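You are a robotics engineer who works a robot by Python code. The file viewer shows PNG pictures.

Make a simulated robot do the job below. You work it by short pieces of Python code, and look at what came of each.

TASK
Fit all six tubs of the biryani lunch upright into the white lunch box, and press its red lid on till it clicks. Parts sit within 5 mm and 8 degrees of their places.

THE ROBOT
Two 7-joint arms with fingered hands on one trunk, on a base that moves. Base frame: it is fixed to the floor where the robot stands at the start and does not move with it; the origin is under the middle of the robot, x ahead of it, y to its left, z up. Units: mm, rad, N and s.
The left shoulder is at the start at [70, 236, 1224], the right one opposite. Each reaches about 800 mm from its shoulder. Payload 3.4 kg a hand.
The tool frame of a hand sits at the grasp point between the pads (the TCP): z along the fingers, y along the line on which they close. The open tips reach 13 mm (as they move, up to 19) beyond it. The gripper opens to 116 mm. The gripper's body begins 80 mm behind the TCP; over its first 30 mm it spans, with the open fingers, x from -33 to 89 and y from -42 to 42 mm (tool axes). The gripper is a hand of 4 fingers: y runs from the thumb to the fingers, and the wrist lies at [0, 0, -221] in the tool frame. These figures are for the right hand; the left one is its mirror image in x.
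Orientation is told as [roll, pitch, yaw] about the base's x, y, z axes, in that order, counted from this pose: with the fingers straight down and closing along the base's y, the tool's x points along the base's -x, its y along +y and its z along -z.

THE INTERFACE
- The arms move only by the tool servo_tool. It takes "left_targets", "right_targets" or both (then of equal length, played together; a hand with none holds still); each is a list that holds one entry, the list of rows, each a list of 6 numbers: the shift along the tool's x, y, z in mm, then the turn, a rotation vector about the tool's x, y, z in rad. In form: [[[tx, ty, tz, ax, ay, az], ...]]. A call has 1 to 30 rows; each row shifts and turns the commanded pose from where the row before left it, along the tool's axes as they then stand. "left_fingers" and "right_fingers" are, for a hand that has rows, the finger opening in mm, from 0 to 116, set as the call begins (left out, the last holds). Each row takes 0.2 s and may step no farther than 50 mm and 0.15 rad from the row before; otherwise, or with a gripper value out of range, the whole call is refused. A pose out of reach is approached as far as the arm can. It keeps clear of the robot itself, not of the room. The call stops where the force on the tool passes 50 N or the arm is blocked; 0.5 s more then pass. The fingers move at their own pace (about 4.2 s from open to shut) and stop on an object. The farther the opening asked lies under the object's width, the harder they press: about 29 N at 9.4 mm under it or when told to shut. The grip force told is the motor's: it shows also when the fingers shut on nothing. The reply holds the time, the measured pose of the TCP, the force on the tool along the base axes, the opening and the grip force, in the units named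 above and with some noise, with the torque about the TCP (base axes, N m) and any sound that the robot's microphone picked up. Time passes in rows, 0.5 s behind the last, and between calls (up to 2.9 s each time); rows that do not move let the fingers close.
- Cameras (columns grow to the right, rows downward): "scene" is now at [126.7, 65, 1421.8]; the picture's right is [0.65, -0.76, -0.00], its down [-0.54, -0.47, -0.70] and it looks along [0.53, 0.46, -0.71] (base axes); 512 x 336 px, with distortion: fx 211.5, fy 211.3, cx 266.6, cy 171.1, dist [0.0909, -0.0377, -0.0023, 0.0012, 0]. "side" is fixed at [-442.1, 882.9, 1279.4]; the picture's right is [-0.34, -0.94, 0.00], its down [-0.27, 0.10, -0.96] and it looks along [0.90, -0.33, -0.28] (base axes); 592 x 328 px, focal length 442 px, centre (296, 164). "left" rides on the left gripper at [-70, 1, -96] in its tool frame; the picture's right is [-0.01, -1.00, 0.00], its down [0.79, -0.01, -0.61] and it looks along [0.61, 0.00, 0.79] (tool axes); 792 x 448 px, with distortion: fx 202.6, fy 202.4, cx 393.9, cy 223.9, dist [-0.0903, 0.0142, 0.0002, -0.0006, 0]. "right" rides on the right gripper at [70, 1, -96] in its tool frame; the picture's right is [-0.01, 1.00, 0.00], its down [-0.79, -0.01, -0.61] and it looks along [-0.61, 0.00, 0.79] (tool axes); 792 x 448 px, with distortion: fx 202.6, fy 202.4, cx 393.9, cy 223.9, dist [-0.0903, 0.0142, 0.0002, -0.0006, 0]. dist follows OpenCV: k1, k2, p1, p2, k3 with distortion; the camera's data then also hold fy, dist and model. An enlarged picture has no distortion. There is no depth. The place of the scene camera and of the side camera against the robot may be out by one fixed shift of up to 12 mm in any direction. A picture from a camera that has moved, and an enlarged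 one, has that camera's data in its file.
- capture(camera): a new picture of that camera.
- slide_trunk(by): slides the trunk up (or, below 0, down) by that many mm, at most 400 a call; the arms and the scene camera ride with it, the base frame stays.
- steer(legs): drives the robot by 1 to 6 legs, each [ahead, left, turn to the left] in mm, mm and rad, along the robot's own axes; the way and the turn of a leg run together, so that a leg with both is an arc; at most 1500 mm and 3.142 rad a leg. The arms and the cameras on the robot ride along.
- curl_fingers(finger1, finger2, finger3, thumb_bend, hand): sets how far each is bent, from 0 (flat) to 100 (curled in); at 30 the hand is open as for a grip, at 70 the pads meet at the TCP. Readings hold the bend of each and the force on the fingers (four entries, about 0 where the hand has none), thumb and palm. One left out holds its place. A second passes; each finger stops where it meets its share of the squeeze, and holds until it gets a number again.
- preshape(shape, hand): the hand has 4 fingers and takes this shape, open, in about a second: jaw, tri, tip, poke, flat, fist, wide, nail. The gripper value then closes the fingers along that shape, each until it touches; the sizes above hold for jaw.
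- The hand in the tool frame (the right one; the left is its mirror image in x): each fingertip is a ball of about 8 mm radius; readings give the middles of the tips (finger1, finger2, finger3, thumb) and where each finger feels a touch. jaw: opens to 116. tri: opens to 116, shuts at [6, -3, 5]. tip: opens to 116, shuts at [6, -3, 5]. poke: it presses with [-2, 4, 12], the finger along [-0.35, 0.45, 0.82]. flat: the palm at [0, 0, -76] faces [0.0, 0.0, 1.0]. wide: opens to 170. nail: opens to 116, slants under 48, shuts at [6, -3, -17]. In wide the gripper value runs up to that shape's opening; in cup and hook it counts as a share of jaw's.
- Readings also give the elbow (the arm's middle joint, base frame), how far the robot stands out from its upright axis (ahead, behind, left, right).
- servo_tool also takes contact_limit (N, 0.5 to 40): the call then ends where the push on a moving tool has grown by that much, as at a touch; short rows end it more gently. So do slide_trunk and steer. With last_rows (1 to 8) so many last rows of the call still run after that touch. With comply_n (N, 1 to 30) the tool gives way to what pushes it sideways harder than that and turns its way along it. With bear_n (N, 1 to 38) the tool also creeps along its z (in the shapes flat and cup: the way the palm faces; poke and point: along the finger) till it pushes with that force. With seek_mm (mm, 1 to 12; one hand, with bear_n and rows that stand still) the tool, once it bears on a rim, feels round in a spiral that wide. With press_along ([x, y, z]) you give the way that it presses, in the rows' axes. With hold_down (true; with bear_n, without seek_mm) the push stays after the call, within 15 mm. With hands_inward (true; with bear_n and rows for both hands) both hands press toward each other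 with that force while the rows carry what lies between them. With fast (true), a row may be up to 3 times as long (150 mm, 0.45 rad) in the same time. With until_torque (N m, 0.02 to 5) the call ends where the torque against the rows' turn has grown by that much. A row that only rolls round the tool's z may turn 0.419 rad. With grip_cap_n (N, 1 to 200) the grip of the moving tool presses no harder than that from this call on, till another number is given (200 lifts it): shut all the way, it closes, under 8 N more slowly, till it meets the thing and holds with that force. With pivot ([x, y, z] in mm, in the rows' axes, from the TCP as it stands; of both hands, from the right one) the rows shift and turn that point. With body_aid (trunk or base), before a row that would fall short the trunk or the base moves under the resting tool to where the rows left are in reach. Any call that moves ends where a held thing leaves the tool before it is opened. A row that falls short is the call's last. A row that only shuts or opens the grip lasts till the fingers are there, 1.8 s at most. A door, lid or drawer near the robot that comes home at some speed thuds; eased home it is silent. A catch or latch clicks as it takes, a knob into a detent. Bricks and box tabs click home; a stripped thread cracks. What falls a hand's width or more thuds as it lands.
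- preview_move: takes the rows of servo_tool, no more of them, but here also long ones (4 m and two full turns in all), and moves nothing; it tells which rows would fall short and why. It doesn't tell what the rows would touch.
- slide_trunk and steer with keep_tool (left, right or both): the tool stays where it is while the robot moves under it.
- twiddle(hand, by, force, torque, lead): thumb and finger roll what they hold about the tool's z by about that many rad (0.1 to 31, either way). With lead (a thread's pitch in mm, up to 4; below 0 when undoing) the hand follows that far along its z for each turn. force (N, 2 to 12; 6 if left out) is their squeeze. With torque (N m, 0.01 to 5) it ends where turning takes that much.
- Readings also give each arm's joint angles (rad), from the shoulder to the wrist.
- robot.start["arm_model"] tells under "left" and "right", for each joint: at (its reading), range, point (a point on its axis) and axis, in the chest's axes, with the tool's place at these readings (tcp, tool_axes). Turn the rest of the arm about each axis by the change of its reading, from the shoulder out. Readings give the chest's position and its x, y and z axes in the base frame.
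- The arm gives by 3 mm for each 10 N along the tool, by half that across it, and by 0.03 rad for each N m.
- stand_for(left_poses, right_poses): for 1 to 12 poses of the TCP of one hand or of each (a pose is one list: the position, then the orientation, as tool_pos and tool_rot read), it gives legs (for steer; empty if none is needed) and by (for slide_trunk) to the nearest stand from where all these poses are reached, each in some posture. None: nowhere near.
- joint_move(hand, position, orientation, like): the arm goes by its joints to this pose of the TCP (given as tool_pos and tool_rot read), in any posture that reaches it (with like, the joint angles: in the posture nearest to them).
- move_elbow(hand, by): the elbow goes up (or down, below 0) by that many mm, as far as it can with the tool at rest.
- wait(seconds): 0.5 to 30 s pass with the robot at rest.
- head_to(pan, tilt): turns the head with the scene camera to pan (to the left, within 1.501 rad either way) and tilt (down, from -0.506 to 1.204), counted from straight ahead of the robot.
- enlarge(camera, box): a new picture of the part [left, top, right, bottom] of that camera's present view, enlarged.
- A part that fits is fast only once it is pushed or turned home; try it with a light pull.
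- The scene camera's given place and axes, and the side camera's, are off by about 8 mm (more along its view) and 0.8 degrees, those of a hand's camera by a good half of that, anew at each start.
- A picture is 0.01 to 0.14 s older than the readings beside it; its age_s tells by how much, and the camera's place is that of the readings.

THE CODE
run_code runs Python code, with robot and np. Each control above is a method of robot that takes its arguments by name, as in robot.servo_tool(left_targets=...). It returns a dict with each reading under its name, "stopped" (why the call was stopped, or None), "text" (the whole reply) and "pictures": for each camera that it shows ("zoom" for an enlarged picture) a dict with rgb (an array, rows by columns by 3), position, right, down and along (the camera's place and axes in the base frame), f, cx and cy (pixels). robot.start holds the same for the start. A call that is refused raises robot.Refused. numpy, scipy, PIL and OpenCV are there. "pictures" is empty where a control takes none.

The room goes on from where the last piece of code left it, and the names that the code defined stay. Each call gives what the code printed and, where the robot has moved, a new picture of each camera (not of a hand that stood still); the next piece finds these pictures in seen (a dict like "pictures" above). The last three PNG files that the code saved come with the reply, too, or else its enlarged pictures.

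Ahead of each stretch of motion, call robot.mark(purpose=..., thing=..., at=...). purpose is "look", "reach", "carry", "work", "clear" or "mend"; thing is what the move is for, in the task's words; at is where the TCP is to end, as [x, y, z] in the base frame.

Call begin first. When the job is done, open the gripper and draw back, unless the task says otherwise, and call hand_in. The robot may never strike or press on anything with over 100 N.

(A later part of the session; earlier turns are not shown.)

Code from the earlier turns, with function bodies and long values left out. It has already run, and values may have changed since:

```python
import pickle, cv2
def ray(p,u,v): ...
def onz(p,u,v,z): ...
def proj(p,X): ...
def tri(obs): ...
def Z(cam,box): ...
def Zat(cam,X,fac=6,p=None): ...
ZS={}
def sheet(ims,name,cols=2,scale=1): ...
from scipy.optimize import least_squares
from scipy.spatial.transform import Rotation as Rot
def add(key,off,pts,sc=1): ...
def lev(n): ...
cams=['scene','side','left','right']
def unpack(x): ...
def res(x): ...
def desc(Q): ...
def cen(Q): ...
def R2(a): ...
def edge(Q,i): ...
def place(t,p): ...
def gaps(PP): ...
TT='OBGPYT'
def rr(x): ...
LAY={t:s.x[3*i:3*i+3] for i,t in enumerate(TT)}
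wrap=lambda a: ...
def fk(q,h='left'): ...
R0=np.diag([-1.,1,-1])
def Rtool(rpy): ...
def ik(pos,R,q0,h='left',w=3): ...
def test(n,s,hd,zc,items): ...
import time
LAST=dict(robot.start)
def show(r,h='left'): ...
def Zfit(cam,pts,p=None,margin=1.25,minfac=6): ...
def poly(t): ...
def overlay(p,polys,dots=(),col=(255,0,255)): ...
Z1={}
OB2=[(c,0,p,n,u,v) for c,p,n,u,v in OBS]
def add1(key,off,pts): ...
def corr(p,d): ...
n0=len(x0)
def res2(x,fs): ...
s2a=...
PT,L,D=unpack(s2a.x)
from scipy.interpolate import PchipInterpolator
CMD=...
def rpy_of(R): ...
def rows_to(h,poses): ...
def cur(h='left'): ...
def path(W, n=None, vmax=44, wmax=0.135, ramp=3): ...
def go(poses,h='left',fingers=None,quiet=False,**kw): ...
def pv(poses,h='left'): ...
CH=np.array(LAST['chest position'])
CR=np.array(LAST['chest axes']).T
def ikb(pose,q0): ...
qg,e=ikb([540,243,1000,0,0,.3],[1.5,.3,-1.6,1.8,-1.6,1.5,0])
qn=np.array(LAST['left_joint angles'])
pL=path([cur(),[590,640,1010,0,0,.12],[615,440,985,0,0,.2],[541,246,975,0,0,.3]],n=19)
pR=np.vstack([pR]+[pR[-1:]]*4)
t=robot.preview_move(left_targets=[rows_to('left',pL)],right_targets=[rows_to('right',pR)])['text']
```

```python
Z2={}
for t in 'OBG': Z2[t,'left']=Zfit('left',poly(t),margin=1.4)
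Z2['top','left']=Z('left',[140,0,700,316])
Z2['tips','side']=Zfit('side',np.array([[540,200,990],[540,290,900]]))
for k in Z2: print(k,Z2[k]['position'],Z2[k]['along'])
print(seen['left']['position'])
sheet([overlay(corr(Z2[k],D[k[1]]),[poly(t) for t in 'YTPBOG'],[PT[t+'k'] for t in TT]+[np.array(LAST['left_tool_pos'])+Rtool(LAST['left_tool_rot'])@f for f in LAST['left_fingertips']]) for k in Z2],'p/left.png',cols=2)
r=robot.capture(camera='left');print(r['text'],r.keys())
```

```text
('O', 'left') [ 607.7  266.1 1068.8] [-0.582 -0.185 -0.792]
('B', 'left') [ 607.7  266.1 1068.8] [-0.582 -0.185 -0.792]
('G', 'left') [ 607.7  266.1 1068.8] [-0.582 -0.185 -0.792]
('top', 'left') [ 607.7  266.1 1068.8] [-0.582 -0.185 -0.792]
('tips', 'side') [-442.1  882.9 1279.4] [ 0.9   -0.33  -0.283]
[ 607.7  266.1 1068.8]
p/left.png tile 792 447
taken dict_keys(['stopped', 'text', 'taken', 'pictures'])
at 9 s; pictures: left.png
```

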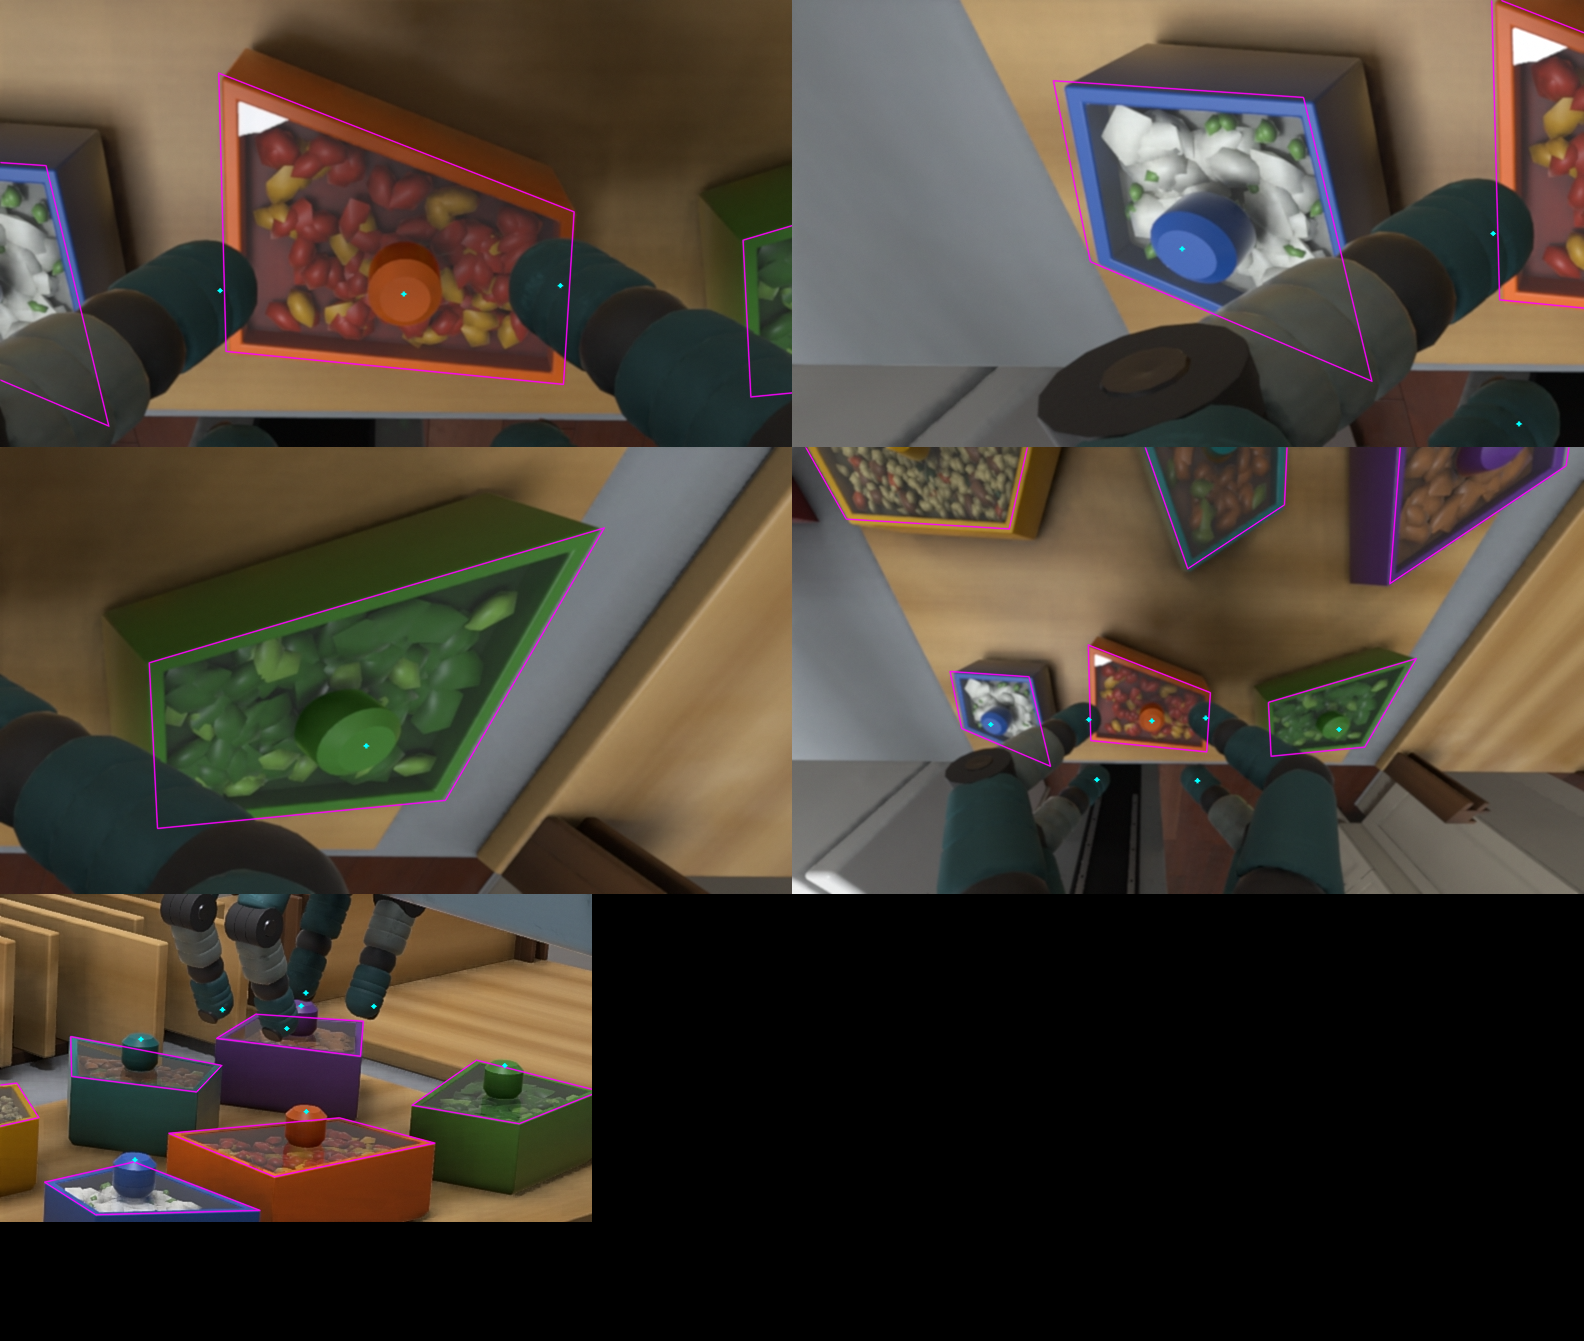

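```python
from scipy.ndimage import gaussian_filter1d, uniform_filter1d
HUE=dict(Y=(42,9,.5),O=(20,8,.55),G=(104,22,.3),T=(187,16,.3),B=(223,14,.35),P=(268,18,.3),D=(0,10,.4))
def gate(c,t):
    hsv=cv2.cvtColor((c.reshape(-1,1,3)/255).astype(np.float32),cv2.COLOR_RGB2HSV)[:,0]
    if t=='X': return (hsv[:,1]<.09)*(hsv[:,2]>.3)*hsv[:,2]**3
    h,tol,s=HUE[t]
    return (np.abs((hsv[:,0]-h+180)%360-180)<tol)*(hsv[:,1]>s)*hsv[:,2]
def bands(p,Q,w,t,R=2.,seg=6,mins=2.0):
    im=p['rgb'].astype(np.float32);H,W=im.shape[:2];out=[]
    N=np.cross(Q[2]-Q[0],Q[3]-Q[1]);N/=np.linalg.norm(N)
    ds=np.arange(-R-1,w+R+1.01,.1);k=int(round(w/.1))
    for i in range(4):
        a,b=Q[i],Q[(i+1)%4];l=np.linalg.norm(b-a);e=(b-a)/l;n=np.cross(N,e)
        for s in np.arange(w*1.7+seg/2,l-w*1.7-seg/2+.01,seg):
            ss=s+np.linspace(-seg/2,seg/2,7)
            X=a+ss[:,None,None]*e+ds[None,:,None]*n
            if ((X-p['position'])@p['along']).min()<15: continue
            uv=proj(p,X.reshape(-1,3)).reshape(7,-1,2).astype(np.float32)
            if uv.min()<1 or uv[...,0].max()>W-2 or uv[...,1].max()>H-2: continue
            tg=uv[-1,len(ds)//2]-uv[0,len(ds)//2];tg/=np.linalg.norm(tg);dv=uv[3,-1]-uv[3,0]
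            pxmm=abs(dv[0]*tg[1]-dv[1]*tg[0])/(ds[-1]-ds[0])
            if pxmm*w<2.6: continue
            c=cv2.remap(im,uv[...,0],uv[...,1],cv2.INTER_LINEAR).mean(0)
            g=gaussian_filter1d(c,max(1.2,6/pxmm),axis=0,order=1)*10
            G=np.linalg.norm(g,axis=1);Go=Gi=G
            if t=='X': Go=np.maximum(g.sum(1),0)/1.7;Gi=np.maximum(-g.sum(1),0)/1.7
            cb=uniform_filter1d(c,max(3,k//2),axis=0)
            j=np.arange(10,len(ds)-k-10)
            sc=(Go[j]*Gi[j+k])**.5*gate(cb[j+k//2],t)
            m=int(np.argmax(sc))
            if sc[m]<=0 or m==0 or m==len(j)-1: continue
            m=j[m];jo=m-5+np.argmax(Go[m-5:m+6]);ji=m+k-5+np.argmax(Gi[m+k-5:m+k+6])
            if min(Go[jo],Gi[ji])<mins or abs(jo-m)==5 or abs(ji-m-k)==5: continue
            d=(ds[jo]+ds[ji])/2
            out.append((i,*proj(p,a+s*e+d*n)[0],pxmm,d-w/2,ds[ji]-ds[jo]))
    return np.array(out).reshape(-1,6)
def inset(Q,d):
    N=np.cross(Q[2]-Q[0],Q[3]-Q[1]);N/=np.linalg.norm(N)
    e=np.roll(Q,-1,0)-Q;e/=np.linalg.norm(e,axis=1)[:,None];n=np.cross(N,e);m=np.roll(n,1,0)
    return Q+d*(n+m)/(1+(n*m).sum(1))[:,None]
def bres(p,Q,w,M):
    C=inset(Q,w/2)-p['position'];C=np.stack([C@p['right'],C@p['down'],C@p['along']],1)
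    l=np.cross(C,np.roll(C,-1,0));l/=np.linalg.norm(l[:,:2],axis=1)[:,None];l=l[M[:,0].astype(int)]
    return l[:,0]*(M[:,1]-p['cx'])+l[:,1]*(M[:,2]-p['cy'])+l[:,2]*p['f']   # px
WID={t:3. for t in TT};WID.update(X=4.,D=18.)
for nm,ZZ in (('0',ZS),('1',Z1),('2',Z2)):
    for k,p in ZZ.items():
        o=[]
        for t in TT+'XD':
            M=bands(corr(p,D[k[1]]),poly(t),WID[t],t)
            if len(M)>5: o.append(f'{t}:{len(M)} off {np.median(M[:,4]):.2f} sd {M[:,4].std():.2f} w {np.median(M[:,5]):.1f}')
        print(nm,k,' | '.join(o))
Z2['tips2','side']=Zfit('side',np.array([[540,215,985],[540,280,950]]),minfac=11)
Z2['tips','left']=Z('left',[285,150,495,269])
sheet([cv2.resize(Z2['tips2','side']['rgb'],None,fx=1.33,fy=1.33),(255*(Z2['tips','left']['rgb']/255)**.6).astype(np.uint8)],'p/t.png',cols=1)
```

```text
0 ('yellow', 'scene') O:8 off -0.05 sd 0.33 w 3.4 | B:17 off 0.10 sd 0.33 w 3.4 | Y:39 off 0.10 sd 0.33 w 3.5 | T:15 off 0.05 sd 0.13 w 3.4
0 ('yellow', 'side') B:10 off 0.13 sd 0.35 w 3.5 | Y:7 off 0.15 sd 0.04 w 3.5
0 ('yellow', 'right') O:12 off -0.02 sd 0.17 w 3.3 | Y:42 off 0.00 sd 0.13 w 3.5
0 ('teal', 'scene') O:23 off 0.00 sd 0.31 w 3.4 | P:17 off -0.15 sd 0.08 w 3.4 | Y:20 off 0.20 sd 0.07 w 3.6 | T:36 off -0.02 sd 0.13 w 3.4
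0 ('teal', 'side') B:18 off 0.13 sd 0.41 w 3.4 | P:14 off -0.02 sd 0.24 w 3.4 | Y:7 off 0.20 sd 0.04 w 3.4 | T:12 off -0.17 sd 0.19 w 3.5
0 ('teal', 'right') P:17 off -0.20 sd 0.20 w 3.2 | Y:17 off 0.15 sd 0.17 w 3.5 | T:11 off 0.20 sd 0.18 w 3.4
0 ('purple', 'scene') G:17 off -0.05 sd 0.10 w 3.3 | P:32 off -0.12 sd 0.28 w 3.5 | T:23 off 0.15 sd 0.24 w 3.4
0 ('purple', 'side') B:6 off 0.43 sd 0.37 w 3.4 | G:14 off 0.00 sd 0.21 w 3.1 | P:13 off -0.10 sd 0.18 w 3.5 | T:11 off -0.10 sd 0.11 w 3.4
0 ('purple', 'right') P:33 off -0.10 sd 0.18 w 3.4 | T:13 off 0.30 sd 0.42 w 3.4
0 ('blue', 'scene') O:24 off -0.02 sd 0.22 w 3.5 | B:31 off 0.20 sd 0.31 w 3.4
0 ('blue', 'side') B:16 off 0.23 sd 0.42 w 3.4 | Y:7 off 0.15 sd 0.05 w 3.5 | T:7 off -0.30 sd 0.10 w 3.5
0 ('blue', 'right') O:13 off -0.30 sd 0.17 w 3.2 | B:23 off 0.10 sd 0.16 w 3.3
0 ('orange', 'scene') O:42 off -0.05 sd 0.28 w 3.5 | B:18 off 0.40 sd 0.17 w 3.4 | G:8 off -0.07 sd 0.09 w 3.3 | T:8 off 0.03 sd 0.11 w 3.6
0 ('orange', 'side') B:18 off -0.02 sd 0.34 w 3.4 | G:14 off 0.15 sd 0.30 w 3.2 | P:13 off 0.00 sd 0.25 w 3.3 | T:11 off -0.20 sd 0.13 w 3.5
0 ('orange', 'right') O:42 off 0.10 sd 0.28 w 3.4 | B:16 off 0.13 sd 0.18 w 3.3
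0 ('green', 'scene') O:12 off 0.25 sd 0.29 w 3.5 | G:37 off -0.15 sd 0.21 w 3.3
0 ('green', 'side') G:19 off 0.00 sd 0.35 w 3.2 | P:7 off -0.15 sd 0.26 w 3.5
0 ('green', 'right') O:11 off 0.30 sd 0.23 w 3.3 | G:35 off -0.30 sd 0.30 w 3.2
0 ('box', 'scene') X:101 off -0.05 sd 0.72 w 4.0
0 ('lid', 'scene') Y:11 off -0.70 sd 0.20 w 3.4 | D:8 off -1.72 sd 0.63 w 17.4
0 ('boxA', 'side') X:33 off -0.95 sd 0.54 w 3.9
0 ('boxB', 'side') X:55 off -0.20 sd 0.29 w 4.5
0 ('lidA', 'side') X:11 off 0.30 sd 0.28 w 4.3 | D:45 off -0.25 sd 0.62 w 17.9
0 ('lidA', 'right') Y:11 off -0.20 sd 0.09 w 3.4
0 ('lidB', 'right') X:26 off -0.05 sd 0.19 w 4.2
0 ('boxA', 'left') X:25 off -0.95 sd 0.60 w 4.1
0 ('boxB', 'left') X:36 off 0.25 sd 0.86 w 4.0
0 ('boxC', 'left') X:17 off 0.50 sd 0.08 w 3.8
0 ('tubs', 'left') O:14 off 0.75 sd 0.11 w 3.5 | B:21 off 0.15 sd 0.60 w 3.4
1 ('X', 'scene') X:107 off 0.60 sd 1.11 w 3.8
1 ('D', 'scene') Y:10 off -0.32 sd 0.17 w 3.4 | X:24 off 0.63 sd 0.92 w 3.7
1 ('Y', 'scene') Y:45 off -0.30 sd 0.63 w 3.4
1 ('T', 'scene') Y:10 off 0.45 sd 0.56 w 3.5 | T:36 off -0.40 sd 0.59 w 3.4
1 ('P', 'scene') P:27 off -0.70 sd 0.60 w 3.3
1 ('B', 'scene') O:13 off 0.00 sd 0.23 w 3.2 | B:23 off -0.35 sd 0.45 w 3.2
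1 ('O', 'scene') O:23 off -0.35 sd 0.35 w 3.3 | B:25 off -0.05 sd 0.41 w 3.2 | Y:24 off 0.70 sd 0.62 w 3.5 | T:36 off -0.25 sd 0.58 w 3.4
1 ('X', 'left') X:51 off -0.20 sd 1.06 w 3.8
1 ('D', 'left') Y:11 off -0.15 sd 0.02 w 3.7 | X:19 off -0.25 sd 0.07 w 3.9 | D:16 off -0.10 sd 0.13 w 17.2
1 ('Y', 'left') Y:45 off 1.00 sd 0.94 w 3.6 | T:16 off -1.10 sd 0.99 w 3.6
1 ('T', 'left') P:7 off -0.75 sd 0.95 w 3.6 | Y:29 off 1.00 sd 0.61 w 3.7 | T:19 off -1.00 sd 1.12 w 3.7
1 ('P', 'left') P:10 off -0.75 sd 1.24 w 3.5 | T:14 off -0.90 sd 1.05 w 3.7
1 ('B', 'left') O:27 off 0.65 sd 0.91 w 3.5 | B:29 off 0.20 sd 0.81 w 3.4
1 ('O', 'left') O:29 off 0.65 sd 0.78 w 3.5 | B:28 off 0.25 sd 0.83 w 3.4 | G:15 off 1.75 sd 1.79 w 3.3 | Y:11 off -0.45 sd 0.22 w 3.5
1 ('G', 'left') O:12 off 0.33 sd 0.43 w 3.4 | G:22 off -1.85 sd 1.88 w 3.5
1 ('Y', 'right') Y:35 off -0.05 sd 0.36 w 3.4 | T:6 off 0.50 sd 0.05 w 3.3
1 ('T', 'right') P:30 off 0.30 sd 0.58 w 3.3 | Y:24 off -0.07 sd 0.27 w 3.5 | T:34 off -0.62 sd 0.71 w 3.4
1 ('P', 'right') P:29 off -0.55 sd 0.63 w 3.3 | T:20 off -0.82 sd 0.56 w 3.4
2 ('O', 'left') O:28 off 0.13 sd 0.37 w 3.4
2 ('B', 'left') B:19 off 1.10 sd 1.26 w 3.2
2 ('G', 'left') G:33 off 0.05 sd 0.48 w 3.5
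2 ('top', 'left') O:15 off 0.45 sd 0.29 w 3.5 | B:15 off 0.85 sd 1.26 w 3.3 | G:29 off 0.95 sd 0.86 w 3.6 | P:10 off 0.00 sd 0.33 w 3.3 | Y:15 off -1.20 sd 0.76 w 3.5 | T:11 off -0.10 sd 0.56 w 3.6
2 ('tips', 'side') B:18 off 0.03 sd 0.34 w 3.6 | G:19 off -0.05 sd 0.42 w 3.2 | P:13 off -0.15 sd 0.16 w 3.4 | Y:7 off 0.20 sd 0.07 w 3.2 | T:12 off -0.12 sd 0.18 w 3.3
p/t.png tile 792 447
at 9 s; pictures: t.png
```

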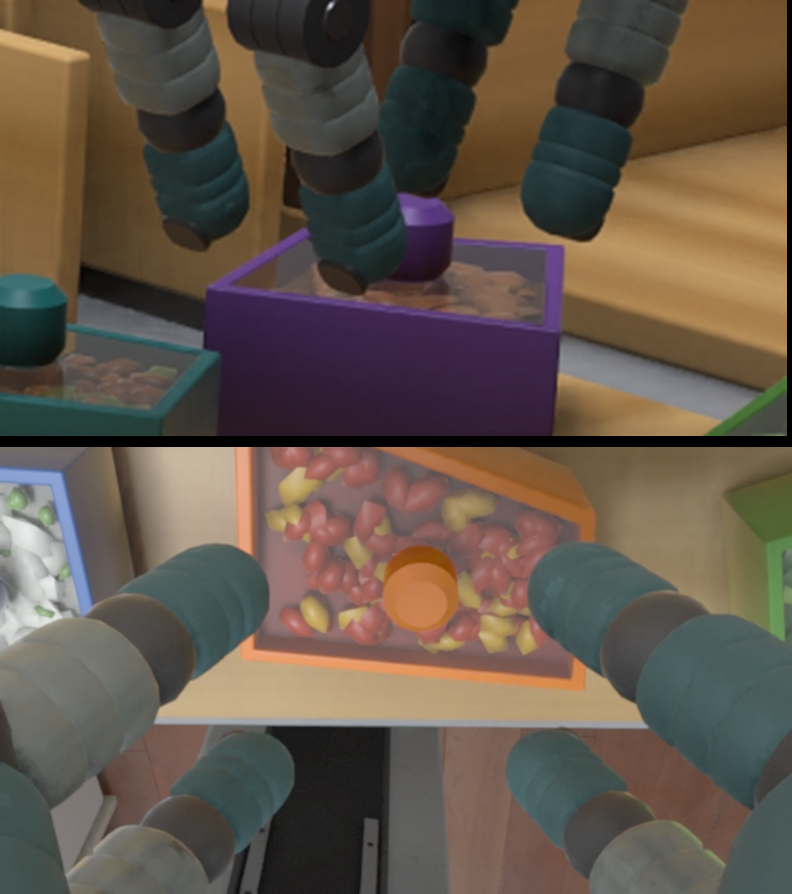

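```python
WID={t:3.4 for t in TT};WID.update(X=4.,D=17.6)
PICS=[(k[1],i,p) for i,ZZ in enumerate((ZS,Z1,Z2)) for k,p in ZZ.items()]
for key,n,u,v in [(('O','left'),'Ok',405,298),(('B','left'),'Bk',1193-792,252),(('G','left'),'Gk',359,747-447)]: OB2.append(('left',2,Z2[key],n,u,v))
T2p,T2R=np.array(LAST['left_tool_pos']),Rtool(LAST['left_tool_rot'])
tips=np.array([[-19,27.9,5],[19,27.9,5],[19,-27.9,5],[-19,-27.9,5]]);tw=T2p+tips@T2R.T
tl=np.array([[219,594],[252,773],[548,771],[579,592]])-[0,447];ts=np.array([[208,200],[365,243],[563,199],[420,155]])/1.33
views=sorted({(c,i) for c,i,p in PICS})
def res3(x):
    PT,L,D=unpack(x);r=[];F=dict(zip(cams,x[n0:n0+4]));VV={v:x[n0+4+6*i:][:6] for i,v in enumerate(views)}
    C={id(p):corr(p,np.r_[D[c]+VV[c,vi],F[c]]) for c,vi,p in PICS}
    for c,vi,p,n,u,v in OB2: r.append((proj(C[id(p)],PT[n])[0]-[u,v])/2)
    for p,t,M in MEAS: r.append(bres(C[id(p)],np.array([PT[t+str(i)] for i in (1,2,3,4)]),WID[t],M)/1.5)
    r.append((proj(corr(Z2['tips','left'],np.r_[D['left'],F['left']]),tw)-tl).ravel()/2.5)
    r.append((proj(C[id(Z2['tips2','side'])],tw)-ts).ravel()/5)
    for c in cams:
        s=1 if c in('scene','side') else .55
        r+=[D[c][:3]/(6*s),D[c][3:]/(0.008*s),[F[c]/.005]]
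    for v in views: r+=[VV[v][:3]/.8,VV[v][3:]/.0015]
    return np.concatenate(r)
x=np.r_[s2a.x[:n0],np.zeros(4+6*len(views))]
for it in range(2):
    PT,L,D=unpack(x);F=dict(zip(cams,x[n0:n0+4]));VV={v:x[n0+4+6*i:][:6] for i,v in enumerate(views)}
    MEAS=[]
    for c,vi,p in PICS:
        for t in TT+'XD':
            M=bands(corr(p,np.r_[D[c]+VV[c,vi],F[c]]),poly(t),WID[t],t,R=2.5 if it==0 else 1.5,seg=8)
            if len(M)>4: MEAS.append((p,t,M))
    t0=time.time();s3=least_squares(res3,x,loss='soft_l1',f_scale=1.5,x_scale='jac',max_nfev=6);x=s3.x;print(s3.cost,len(s3.fun),time.time()-t0)
PT,L,D=unpack(x);F=dict(zip(cams,x[n0:n0+4]));VV={v:x[n0+4+6*i:][:6] for i,v in enumerate(views)}
D={c:np.r_[D[c],F[c]] for c in cams}
np.set_printoptions(precision=4)
print({k:round(float(v),1) for k,v in L.items()},D,VV,sep='\n')
print(proj(corr(Z2['tips','left'],D['left']),tw)-tl,proj(corr(Z2['tips2','side'],D['side']),tw)-ts)
for t in 'YTPBOGXID': print(t,desc(poly(t)),PT.get(t+'k',poly(t).mean(0)))
```

```text
217.43643016514585 2925 11.251715421676636
138.25526183096383 2994 11.46615219116211
{'knob': 918.0, 'top': 903.6, 'board': 866.5, 'rim': 889.4, 'lidtop': 903.4, 'table': 860.8}
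{'scene': array([ 7.6697,  9.5486,  8.5342, -0.0066, -0.0012,  0.0026,  0.0005]), 'side': array([ 1.711 ,  7.5633,  4.8127,  0.0025,  0.0032, -0.0041,  0.0037]), 'left': array([ 0.8321, -0.7648, -3.7049, -0.0031,  0.0008,  0.0123, -0.0018]), 'right': array([ 0.0125, -6.8838, -3.664 , -0.0038,  0.0006, -0.0047, -0.003 ])}
{('left', 0): array([-0.307 , -0.0682,  1.7731, -0.0005,  0.0005, -0.0005]), ('left', 1): array([-0.9625, -0.2809, -0.8869,  0.0002, -0.0005,  0.0007]), ('left', 2): array([-0.738 ,  0.0932,  0.1919,  0.0002, -0.0007,  0.0004]), ('right', 0): array([-0.715 ,  0.1472, -0.3412, -0.0003, -0.0004, -0.0007]), ('right', 1): array([ 0.7216, -0.0916,  0.0849, -0.0001,  0.0003,  0.0001]), ('scene', 0): array([ 0.5908, -0.1183, -0.0384,  0.0001,  0.0001, -0.0001]), ('scene', 1): array([-0.1915,  0.0352,  0.2118, -0.0003, -0.0001,  0.0002]), ('side', 0): array([ 0.1346, -0.2047,  0.0502,  0.0001,  0.    , -0.0001]), ('side', 2): array([ 0.0412, -0.1122,  0.0556,  0.0002,  0.0001, -0.0001])}
[[-0.5442 -1.449 ]
 [-1.0473  1.9288]
 [-0.9554  1.7175]
 [-4.6304 -1.3863]] [[ 0.1829 -2.194 ]
 [ 2.4804 -1.5898]
 [ 7.3269 -4.022 ]
 [-5.9388 -2.137 ]]
Y (array([ 73.2,  77.4,  55.9, 114.4]), array([ 72.9,  94.6, 120.5,  72. ]), 5871) [626.4036 374.8808 917.965 ]
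T (array([72.8, 62.4, 49.4, 86.2]), array([ 59.4, 107.1,  90.1, 103.5]), 4244) [664.1674 250.9056 917.965 ]
P (array([74.4, 68.8, 55.5, 56.2]), array([ 84. ,  78.1,  90. , 107.9]), 3990) [692.923  141.8833 917.965 ]
B (array([44.5, 69.7, 76.3, 51.6]), array([102. , 106.1,  61.4,  90.6]), 3457) [497.9967 345.0168 917.965 ]
O (array([70.8, 94.9, 51.3, 86.8]), array([ 76.3,  90. ,  78.1, 115.6]), 5371) [533.0217 239.1852 917.965 ]
G (array([51.4, 75.1, 69.7, 92.8]), array([ 89.9, 102.1,  94. ,  74. ]), 4996) [565.3903 109.9394 917.965 ]
X (array([132.7, 247.2, 132.9, 247.1]), array([90. , 90. , 89.9, 90.1]), 32829) [443.6965 891.2776 889.4477]
I (array([125.1, 237.3, 123.9, 238.4]), array([89.4, 90.3, 90.2, 90.1]), 29616) [443.4538 891.1083 889.4477]
D (array([143.6, 257. , 143.5, 257.7]), array([89.5, 90.4, 89.8, 90.2]), 36945) [605.3791 608.8902 903.3995]
at 9 s; pictures: none, as the robot has not moved
```

```python
np.set_printoptions(precision=3)
SH={t:np.array([PT[t+str(i)][:2]-PT[t+'k'][:2] for i in (1,2,3,4)]) for t in TT}
BL,BW=239.1,124.8
s=least_squares(rr,np.r_[np.concatenate([LAY[t] for t in TT]),1.5])
LAY={t:s.x[3*i:3*i+3] for i,t in enumerate(TT)}
print(s.x[18],{k:np.round(v,1).tolist() for k,v in gaps(LAY).items()})
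def tcp_for(k,yaw,z): return np.array([k[0]-19*np.cos(yaw),k[1]-19*np.sin(yaw),z,0,0,yaw])
g=tcp_for(PT['Ok'],.3,928)
robot.mark(purpose='reach',thing='orange tub',at=[float(g[0]),float(g[1]),918])
r=go(path([cur(),g+[0,0,15,0,0,0],g],vmax=18,ramp=2),fingers=34)
def tipsw(): return [np.array(LAST['left_tool_pos'])+Rtool(LAST['left_tool_rot'])@f for f in LAST['left_fingertips']]
def gam(im,g=.7): return (255*(im/255)**g).astype(np.uint8)
a=Z('left',[230,70,560,257]);b=Zfit('side',np.array([[530,200,945],[530,280,890]]),minfac=9)
sheet([gam(overlay(corr(q,D[c]),[poly('O')],[PT['Ok']]+tipsw())) for q,c in ((a,'left'),(b,'side'))],'p/t.png',cols=1)
```

```text
1.5811159562022774 {'Ow0': [1.6, 1.7], 'Ow1': [1.5, 1.6], 'Bw0': [1.4, 1.4], 'Gw3': [1.6, 1.5], 'Gw0': [1.6, 1.7], 'Pw1': [1.7, 1.6], 'Pw2': [1.5, 1.5], 'Yw3': [1.6, 1.5], 'Tw1': [1.5, 1.5], 'Tw2': [1.7, 1.6], 'OT': [1.5, 1.6], 'OB': [1.7, 1.7], 'BG': [1.6, 1.7], 'GP': [1.5, 1.6], 'PY': [1.7, 1.7], 'YT': [1.7, 1.6], 'BY': [1.5, 1.5]}
stopped None t 10.2
  tool_pos [515.8, 232.5, 927.4]
  tool_rot [0.004, 0.003, 0.299]
  wrist_force [-0.3, -0.6, 0.6]
  wrist_torque [-0.02, 0.0, 0.01]
  gripper_width 33.1
  grasp_force 0.1
  finger forces [0.0, 0.1, 0.0, 0.0, 0.1, 0.1]
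  fingertips [[-18.8, 24.9, 5.4], [19.3, 24.6, 4.5], [19.1, -25.3, 5.0], [-19.1, -24.7, 4.8]]
  joint angles [1.239, 0.291, -1.599, 2.171, -1.902, 1.646, 0.497]
  elbow [548.8, 538.0, 1134.8]
  left joints allow a turn about the tool's z of [3.491, -2.618]
  cmd [514.87 233.57 928.     0.     0.     0.3 ]
p/t.png tile 792 447
at 10 s; pictures: scene, left, side, t.png
```

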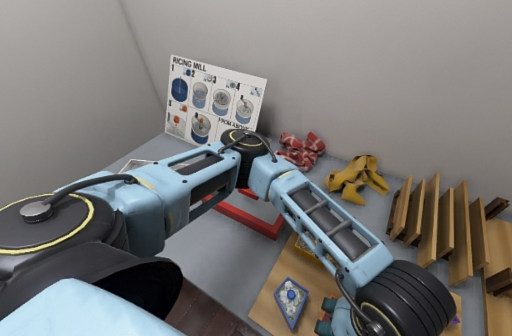

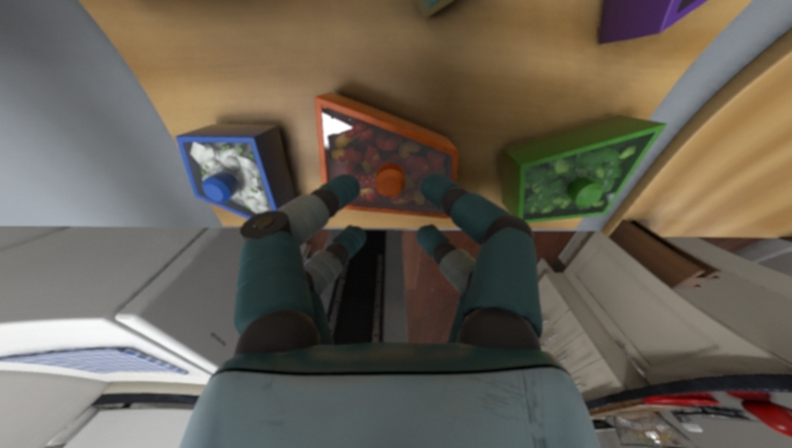

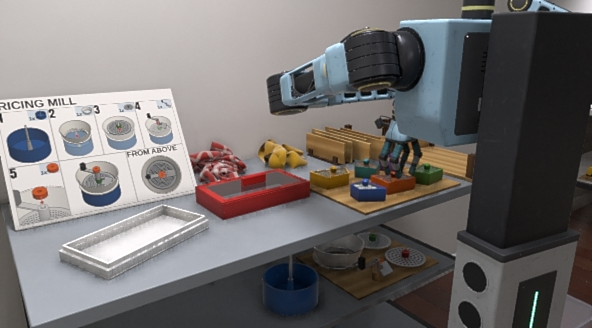

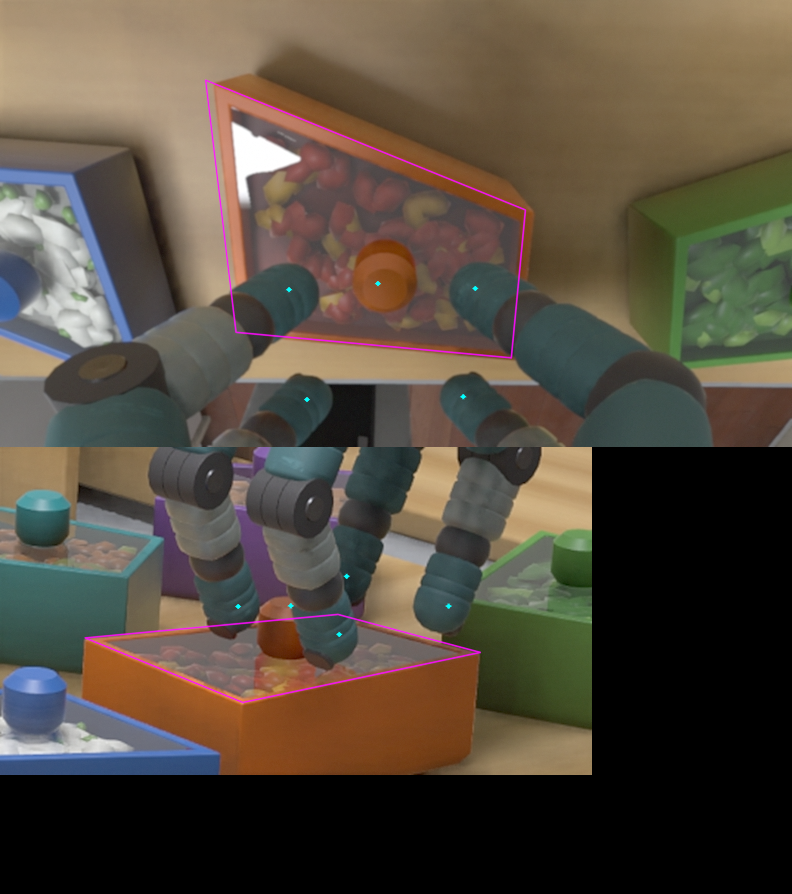

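```python
q=corr(Z2['tips','left'],D['left'])
HEp=T2R.T@(q['position']-T2p);HER=T2R.T@np.stack([q['right'],q['down'],q['along']],1);print(HEp,HER.T)
def campic(p,pose):
    R=Rtool(pose[3:]);q=dict(p);q['position']=pose[:3]+R@HEp;q['right'],q['down'],q['along']=(R@HER).T
    q['f']=p['f']*(1+D['left'][6]);q['fy']=p.get('fy',p['f'])*(1+D['left'][6]);return q
def reading(): return np.r_[LAST['left_tool_pos'],LAST['left_tool_rot']]
def fit_tool(pics,objs,x0=None,sig=(3,3,3,.003,.003,.01),Rs=(3,1.5,1)):
    # the tool's pose against the given rims {name: outer polygon}
    x0=reading() if x0 is None else np.array(x0,float);x=x0.copy()
    for R in Rs:
        MM=[(p,t,Q,bands(campic(p,x),Q,WID[t],t,R=R,seg=5,mins=1.5)) for p in pics for t,Q in objs.items()]
        MM=[m for m in MM if len(m[3])>2]
        def f(x): return np.concatenate([bres(campic(p,x),Q,WID[t],M)/M[:,3]/np.hypot(.15,.6/M[:,3]) for p,t,Q,M in MM]+[(x-x0)/sig])
        s=least_squares(f,x,loss='cauchy',f_scale=max(1,R*1.3),x_scale=[1,1,1,.01,.01,.01]);x=s.x
    info={}
    for p,t,Q,M in MM:
        e=bres(campic(p,x),Q,WID[t],M)/M[:,3]
        info.setdefault(t,[]).append([(int((M[:,0]==i).sum()),round(float(np.median(e[M[:,0]==i])),2)) if (M[:,0]==i).any() else 0 for i in range(4)])
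    return x,info
big=Z('left',[120,0,700,328])
for pics,objs in (([a],'O'),([a,big],'OBG')):
    x,info=fit_tool(pics,{t:poly(t) for t in objs});print(x,info,'knob in tool',Rtool(x[3:]).T@(PT['Ok']-x[:3]))
sheet([gam(overlay(campic(a,x),[poly(t) for t in 'OBG'],[PT['Ok']]+[x[:3]+Rtool(x[3:])@f for f in LAST['left_fingertips']]))],'p/t.png',cols=1)
```

```text
[-72.431  -1.106 -98.789] [[ 0.001 -1.    -0.011]
 [ 0.792  0.007 -0.61 ]
 [ 0.61  -0.008  0.792]]
[515.355 234.113 926.964   0.003   0.003   0.297] {'O': [[(7, 0.06), (14, 0.01), (2, 0.09), (15, -0.01)]]} knob in tool [-18.407  -0.359   8.936]
[515.373 234.117 927.082   0.002   0.003   0.298] {'O': [[(8, -0.0), (14, 0.05), (2, 0.18), (15, -0.0)], [(7, 0.15), (14, -0.2), (2, 0.08), (14, 0.05)]], 'B': [[0, (3, 0.01), (9, -0.0), (2, -0.13)], [(6, -0.05), (7, -0.19), (9, -0.0), (7, 0.04)]], 'G': [[(7, -0.05), (6, 0.1), 0, (4, -0.07)], [(7, 0.05), (12, -0.2), (10, -0.1), (15, 0.0)]]} knob in tool [-18.39   -0.357   9.053]
p/t.png tile 792 447
at 10 s; pictures: t.png
```

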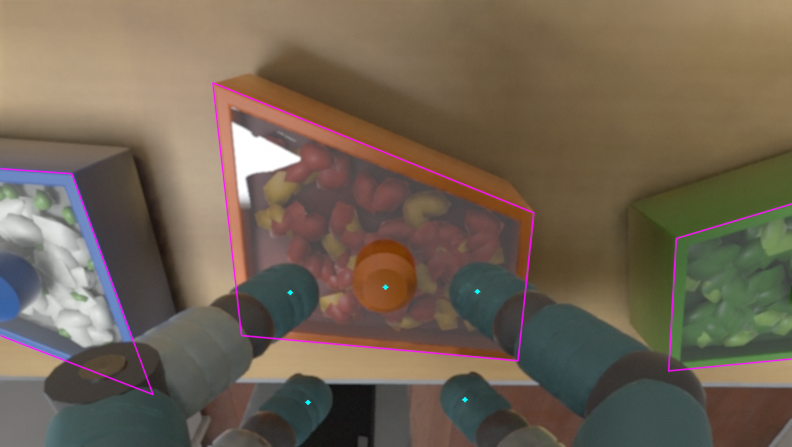

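```python
def rel(dp,n=1,dr=(0,0,0)):
    c=cur();return [c+np.r_[dp,dr]*(i+1)/n for i in range(n)]
kt=Rtool(x[3:]).T@(PT['Ok']-x[:3])
dp=Rtool(x[3:])@(kt-[-19,0,0.1]);print(dp)
r=go(rel(dp,3),contact_limit=3)
if not r['stopped']:
    r=go(rel([0,0,0],2),fingers=6,grip_cap_n=18);print(r['text'])
a=Z('left',[230,70,560,257]);b=Zfit('side',np.array([[530,200,945],[530,280,890]]),minfac=9)
x,info=fit_tool([a],{'O':poly('O')});print(x,info,'knob in tool',Rtool(x[3:]).T@(PT['Ok']-x[:3]))
sheet([gam(overlay(campic(a,x),[poly('O')],[PT['Ok']]+[x[:3]+Rtool(x[3:])@f for f in LAST['left_fingertips']])),gam(b['rgb'])],'p/t.png',cols=1)
```

```text
[-0.514 -0.508 -8.952]
stopped None t 11.3
  tool_pos [514.9, 234.2, 920.1]
  tool_rot [0.002, 0.003, 0.299]
  wrist_force [-0.3, 0.2, 0.1]
  wrist_torque [0.0, 0.01, 0.0]
  gripper_width 33.1
  grasp_force 0.1
  finger forces [0.1, 0.0, 0.0, 0.0, 0.0, 0.0]
  fingertips [[-18.8, 24.9, 5.4], [19.3, 24.6, 4.5], [19.1, -25.3, 5.0], [-19.1, -24.7, 4.8]]
  joint angles [1.227, 0.293, -1.618, 2.164, -1.923, 1.632, 0.494]
  elbow [544.7, 540.7, 1131.0]
  left joints allow a turn about the tool's z of [3.491, -2.618]
  cmd [514.356 233.062 919.048   0.      0.      0.3  ]
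stopped None t 12.4
  tool_pos [515.2, 233.8, 919.7]
  tool_rot [0.002, 0.003, 0.299]
  wrist_force [-0.8, 0.6, 0.4]
  wrist_torque [-0.01, 0.02, 0.0]
  gripper_width 13.5
  grasp_force 18.2
  finger forces [17.0, 0.0, 0.0, 0.0, 17.1, 0.0]
  fingertips [[-19.2, 14.1, 4.3], [18.7, 5.3, 0.5], [19.6, -4.3, 0.8], [-18.9, -13.5, 4.4]]
  joint angles [1.227, 0.293, -1.618, 2.162, -1.925, 1.63, 0.494]
  elbow [544.7, 540.7, 1131.0]
  left_mean force [0.09, 0.05, 0.11]
  left_touch [[-19.3, 9.2, 3.6], None, None, [-17.7, -8.0, 3.4]]
  right_mean force [0.0, -0.1, 0.0]
  left joints allow a turn about the tool's z of [3.491, -2.618]
  cmd [514.356 233.062 919.048   0.      0.      0.3  ]
t: 12.4
left_tool_pos: [515.2, 233.8, 919.7]
left_tool_rot: [0.002, 0.003, 0.299]
left_wrist_force: [-0.8, 0.6, 0.4]
left_mean force: [0.09, 0.05, 0.11]
left_wrist_torque: [-0.01, 0.02, 0.0]
left_gripper_width: 13.5
left_grasp_force: 18.2
left_shape: tri
left_bend: [66.0, 72.0, 72.0, 65.0]
left_finger forces: [17.0, 0.0, 0.0, 0.0, 17.1, 0.0]
left_fingertips: [[-19.2, 14.1, 4.3], [18.7, 5.3, 0.5], [19.6, -4.3, 0.8], [-18.9, -13.5, 4.4]]
left_touch: [[-19.3, 9.2, 3.6], -, -, [-17.7, -8.0, 3.4]]
left_joint angles: [1.227, 0.293, -1.618, 2.162, -1.925, 1.63, 0.494]
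left_elbow: [544.7, 540.7, 1131.0]
right_tool_pos: [593.5, -190.3, 1139.0]
right_tool_rot: [-0.002, 0.004, -0.296]
right_wrist_force: [-0.4, -0.4, 0.5]
right_mean force: [0.0, -0.1, 0.0]
right_wrist_torque: [-0.02, 0.02, 0.0]
right_gripper_width: 115.9
right_grasp_force: 0.0
right_shape: jaw
right_bend: [30.0, 30.0, 30.0, 30.0]
right_finger forces: [0.0, 0.0, 0.1, 0.1, 0.0, 0.0]
right_fingertips: [[19.0, 66.5, 5.1], [-18.9, 66.0, 5.3], [-18.4, -66.4, 4.9], [18.4, -66.5, 5.9]]
right_joint angles: [1.747, 1.806, -1.248, 2.121, 1.808, -2.014, -0.813]
right_elbow: [337.5, -283.6, 1227.3]
left joints allow a turn about the tool's z of: [3.491, -2.618]
trunk travel left (down, up): [-731.0, 209.0]
robot x, y, heading: [253.2, 220.3, 0.097]
stands out: [395.0, 263.0, 345.0, 571.0]
chest position: [255.1, 219.2, 1224.5]
chest axes: [[0.9949, 0.1008, -0.0017], [-0.1008, 0.9949, 0.0015], [0.0019, -0.0013, 1.0]]
head pan, tilt: [0.709, 0.792]
[515.334 233.38  917.71    0.004   0.004   0.325] {'O': [[(10, 0.03), (12, -0.09), (2, 0.22), (15, -0.04)]]} knob in tool [-18.614  -0.154  -0.338]
p/t.png tile 792 447
at 12 s; pictures: scene, left, side, t.png
```

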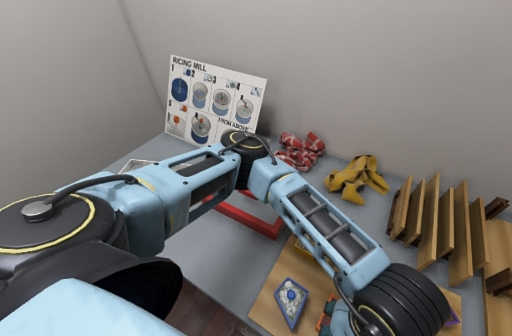

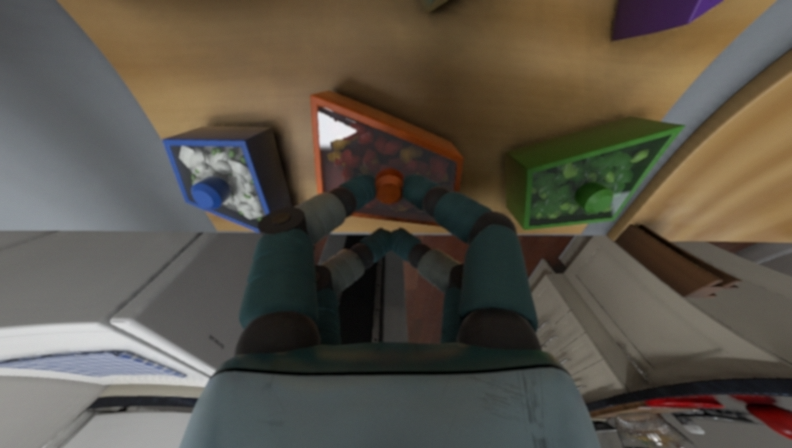

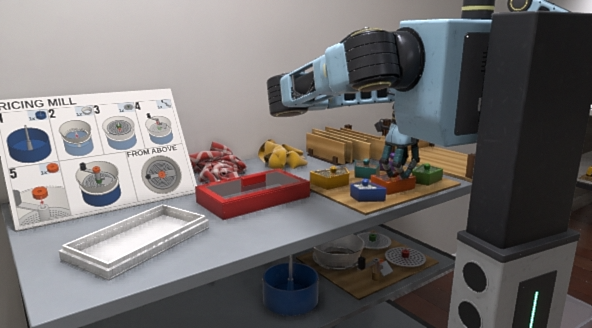

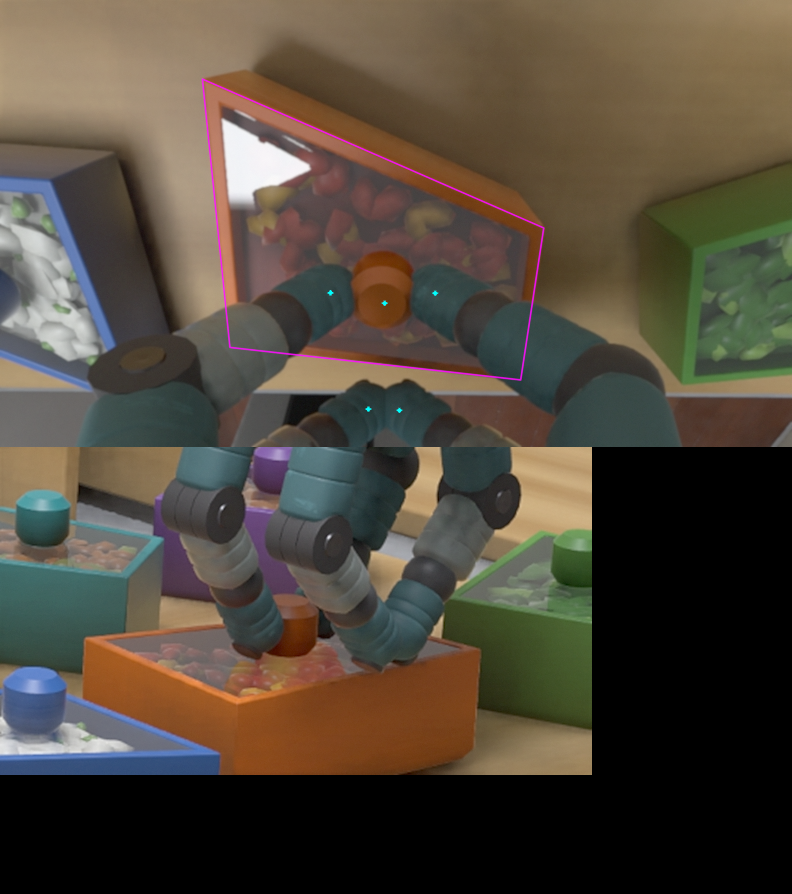

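```python
Xq=poly('X');BC=Xq.mean(0)[:2];d=Xq[2]+Xq[3]-Xq[0]-Xq[1];BA=np.arctan2(d[1],d[0]);ZR=L['rim']
def boxpoly(l,w,z): return np.c_[np.array([[-l,-w],[l,-w],[l,w],[-l,w]])/2@R2(BA).T+BC,[z]*4]
BOX=boxpoly(BL+8,BW+8,ZR)
def tubpoly(t,pose):  # pose: knob xy, top z, roll, pitch, turn from its first lie
    return np.c_[SH[t],np.zeros(4)]@Rot.from_euler('xyz',pose[3:]).as_matrix().T+pose[:3]
def to_world(l): return np.r_[BC+R2(BA)@l[:2],l[2]+BA]
def to_box(w): return np.r_[R2(-BA)@(np.array(w[:2])-BC),w[-1]-BA]
HELD={'x':x-np.r_[PT['Ok'][:2],L['top'],0,0,0]}
def fit_held(t,pics,st=.03):
    x0=HELD['x'].copy();x0[3:5]=reading()[3:5]
    xx,info=fit_tool(pics,{t:tubpoly(t,np.zeros(6))},x0=HELD['x'],sig=(2,2,2,st,st,.05))
    HELD['x']=xx;return xx,info
def held_pose(xt):
    h=HELD['x'];M=Rtool(xt[3:])@Rtool(h[3:]).T
    return np.r_[xt[:3]-M@h[:3],Rot.from_matrix(M).as_euler('xyz')]
def tool_for(w,z,near):
    h=HELD['x'];y=h[5]+w[2]
    return np.r_[w[:2]+R2(w[2])@h[:2],z,0,0,near+wrap(y-near)]
w=to_world(LAY['O']+[1.5,1.5,0]);g=tool_for(w,950,.8);print(g)
c=cur();up=c+[0,0,62,0,0,0]
p1=path([c,up],vmax=22,ramp=2)
p2=path([up,[565,330,1000,0,0,.35],[600,540,1005,0,0,.5],[500,790,1000,0,0,.7],g+[10,-8,25,0,0,0],g])
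print(len(p1),len(p2),pv(np.vstack([p1,p2,g-[0,0,36,0,0,0]])))
robot.mark(purpose='carry',thing='orange tub',at=[float(g[0]),float(g[1]),916])
r=go(p1)
a=Z('left',[230,70,560,257]);print(HELD['x']);print(fit_held('O',[a]));print(held_pose(reading()))
b=Zfit('side',np.array([[530,200,1000],[530,280,920]]),minfac=7)
sheet([gam(overlay(campic(a,HELD['x']),[tubpoly('O',np.zeros(6))])),gam(overlay(corr(b,D['side']),[tubpoly('O',held_pose(reading()))]))],'p/t.png',cols=1)
```

```text
[363.547 914.979 950.      0.      0.      0.824]
5 21 every row is in reach
stopped None t 13.9
  tool_pos [515.1, 232.8, 982.3]
  tool_rot [0.002, 0.003, 0.299]
  wrist_force [0.2, 0.6, -1.3]
  wrist_torque [0.02, 0.04, -0.01]
  gripper_width 12.9
  grasp_force 17.3
  finger forces [16.8, 0.0, 0.1, 0.0, 16.9, 0.0]
  fingertips [[-19.2, 14.1, 4.3], [18.7, 5.3, 0.5], [19.6, -4.3, 0.8], [-18.9, -13.5, 4.4]]
  joint angles [1.312, 0.276, -1.471, 2.21, -1.756, 1.737, 0.534]
  elbow [557.0, 536.7, 1157.2]
  left_touch [[-19.4, 8.8, 3.4], None, None, [-17.5, -8.7, 3.4]]
  left joints allow a turn about the tool's z of [3.491, -2.443]
  cmd [514.356 233.062 981.048   0.      0.      0.3  ]
[-17.688  -5.805  14.064   0.004   0.004   0.325]
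(array([-17.719,  -5.927,  13.941,   0.013,   0.006,   0.324]), {'O': [[(10, 0.03), (12, -0.0), (2, 0.03), (14, -0.01)]]})
[533.039 238.157 968.411  -0.01   -0.006  -0.024]
p/t.png tile 792 447
at 14 s; pictures: scene, left, side, t.png
```

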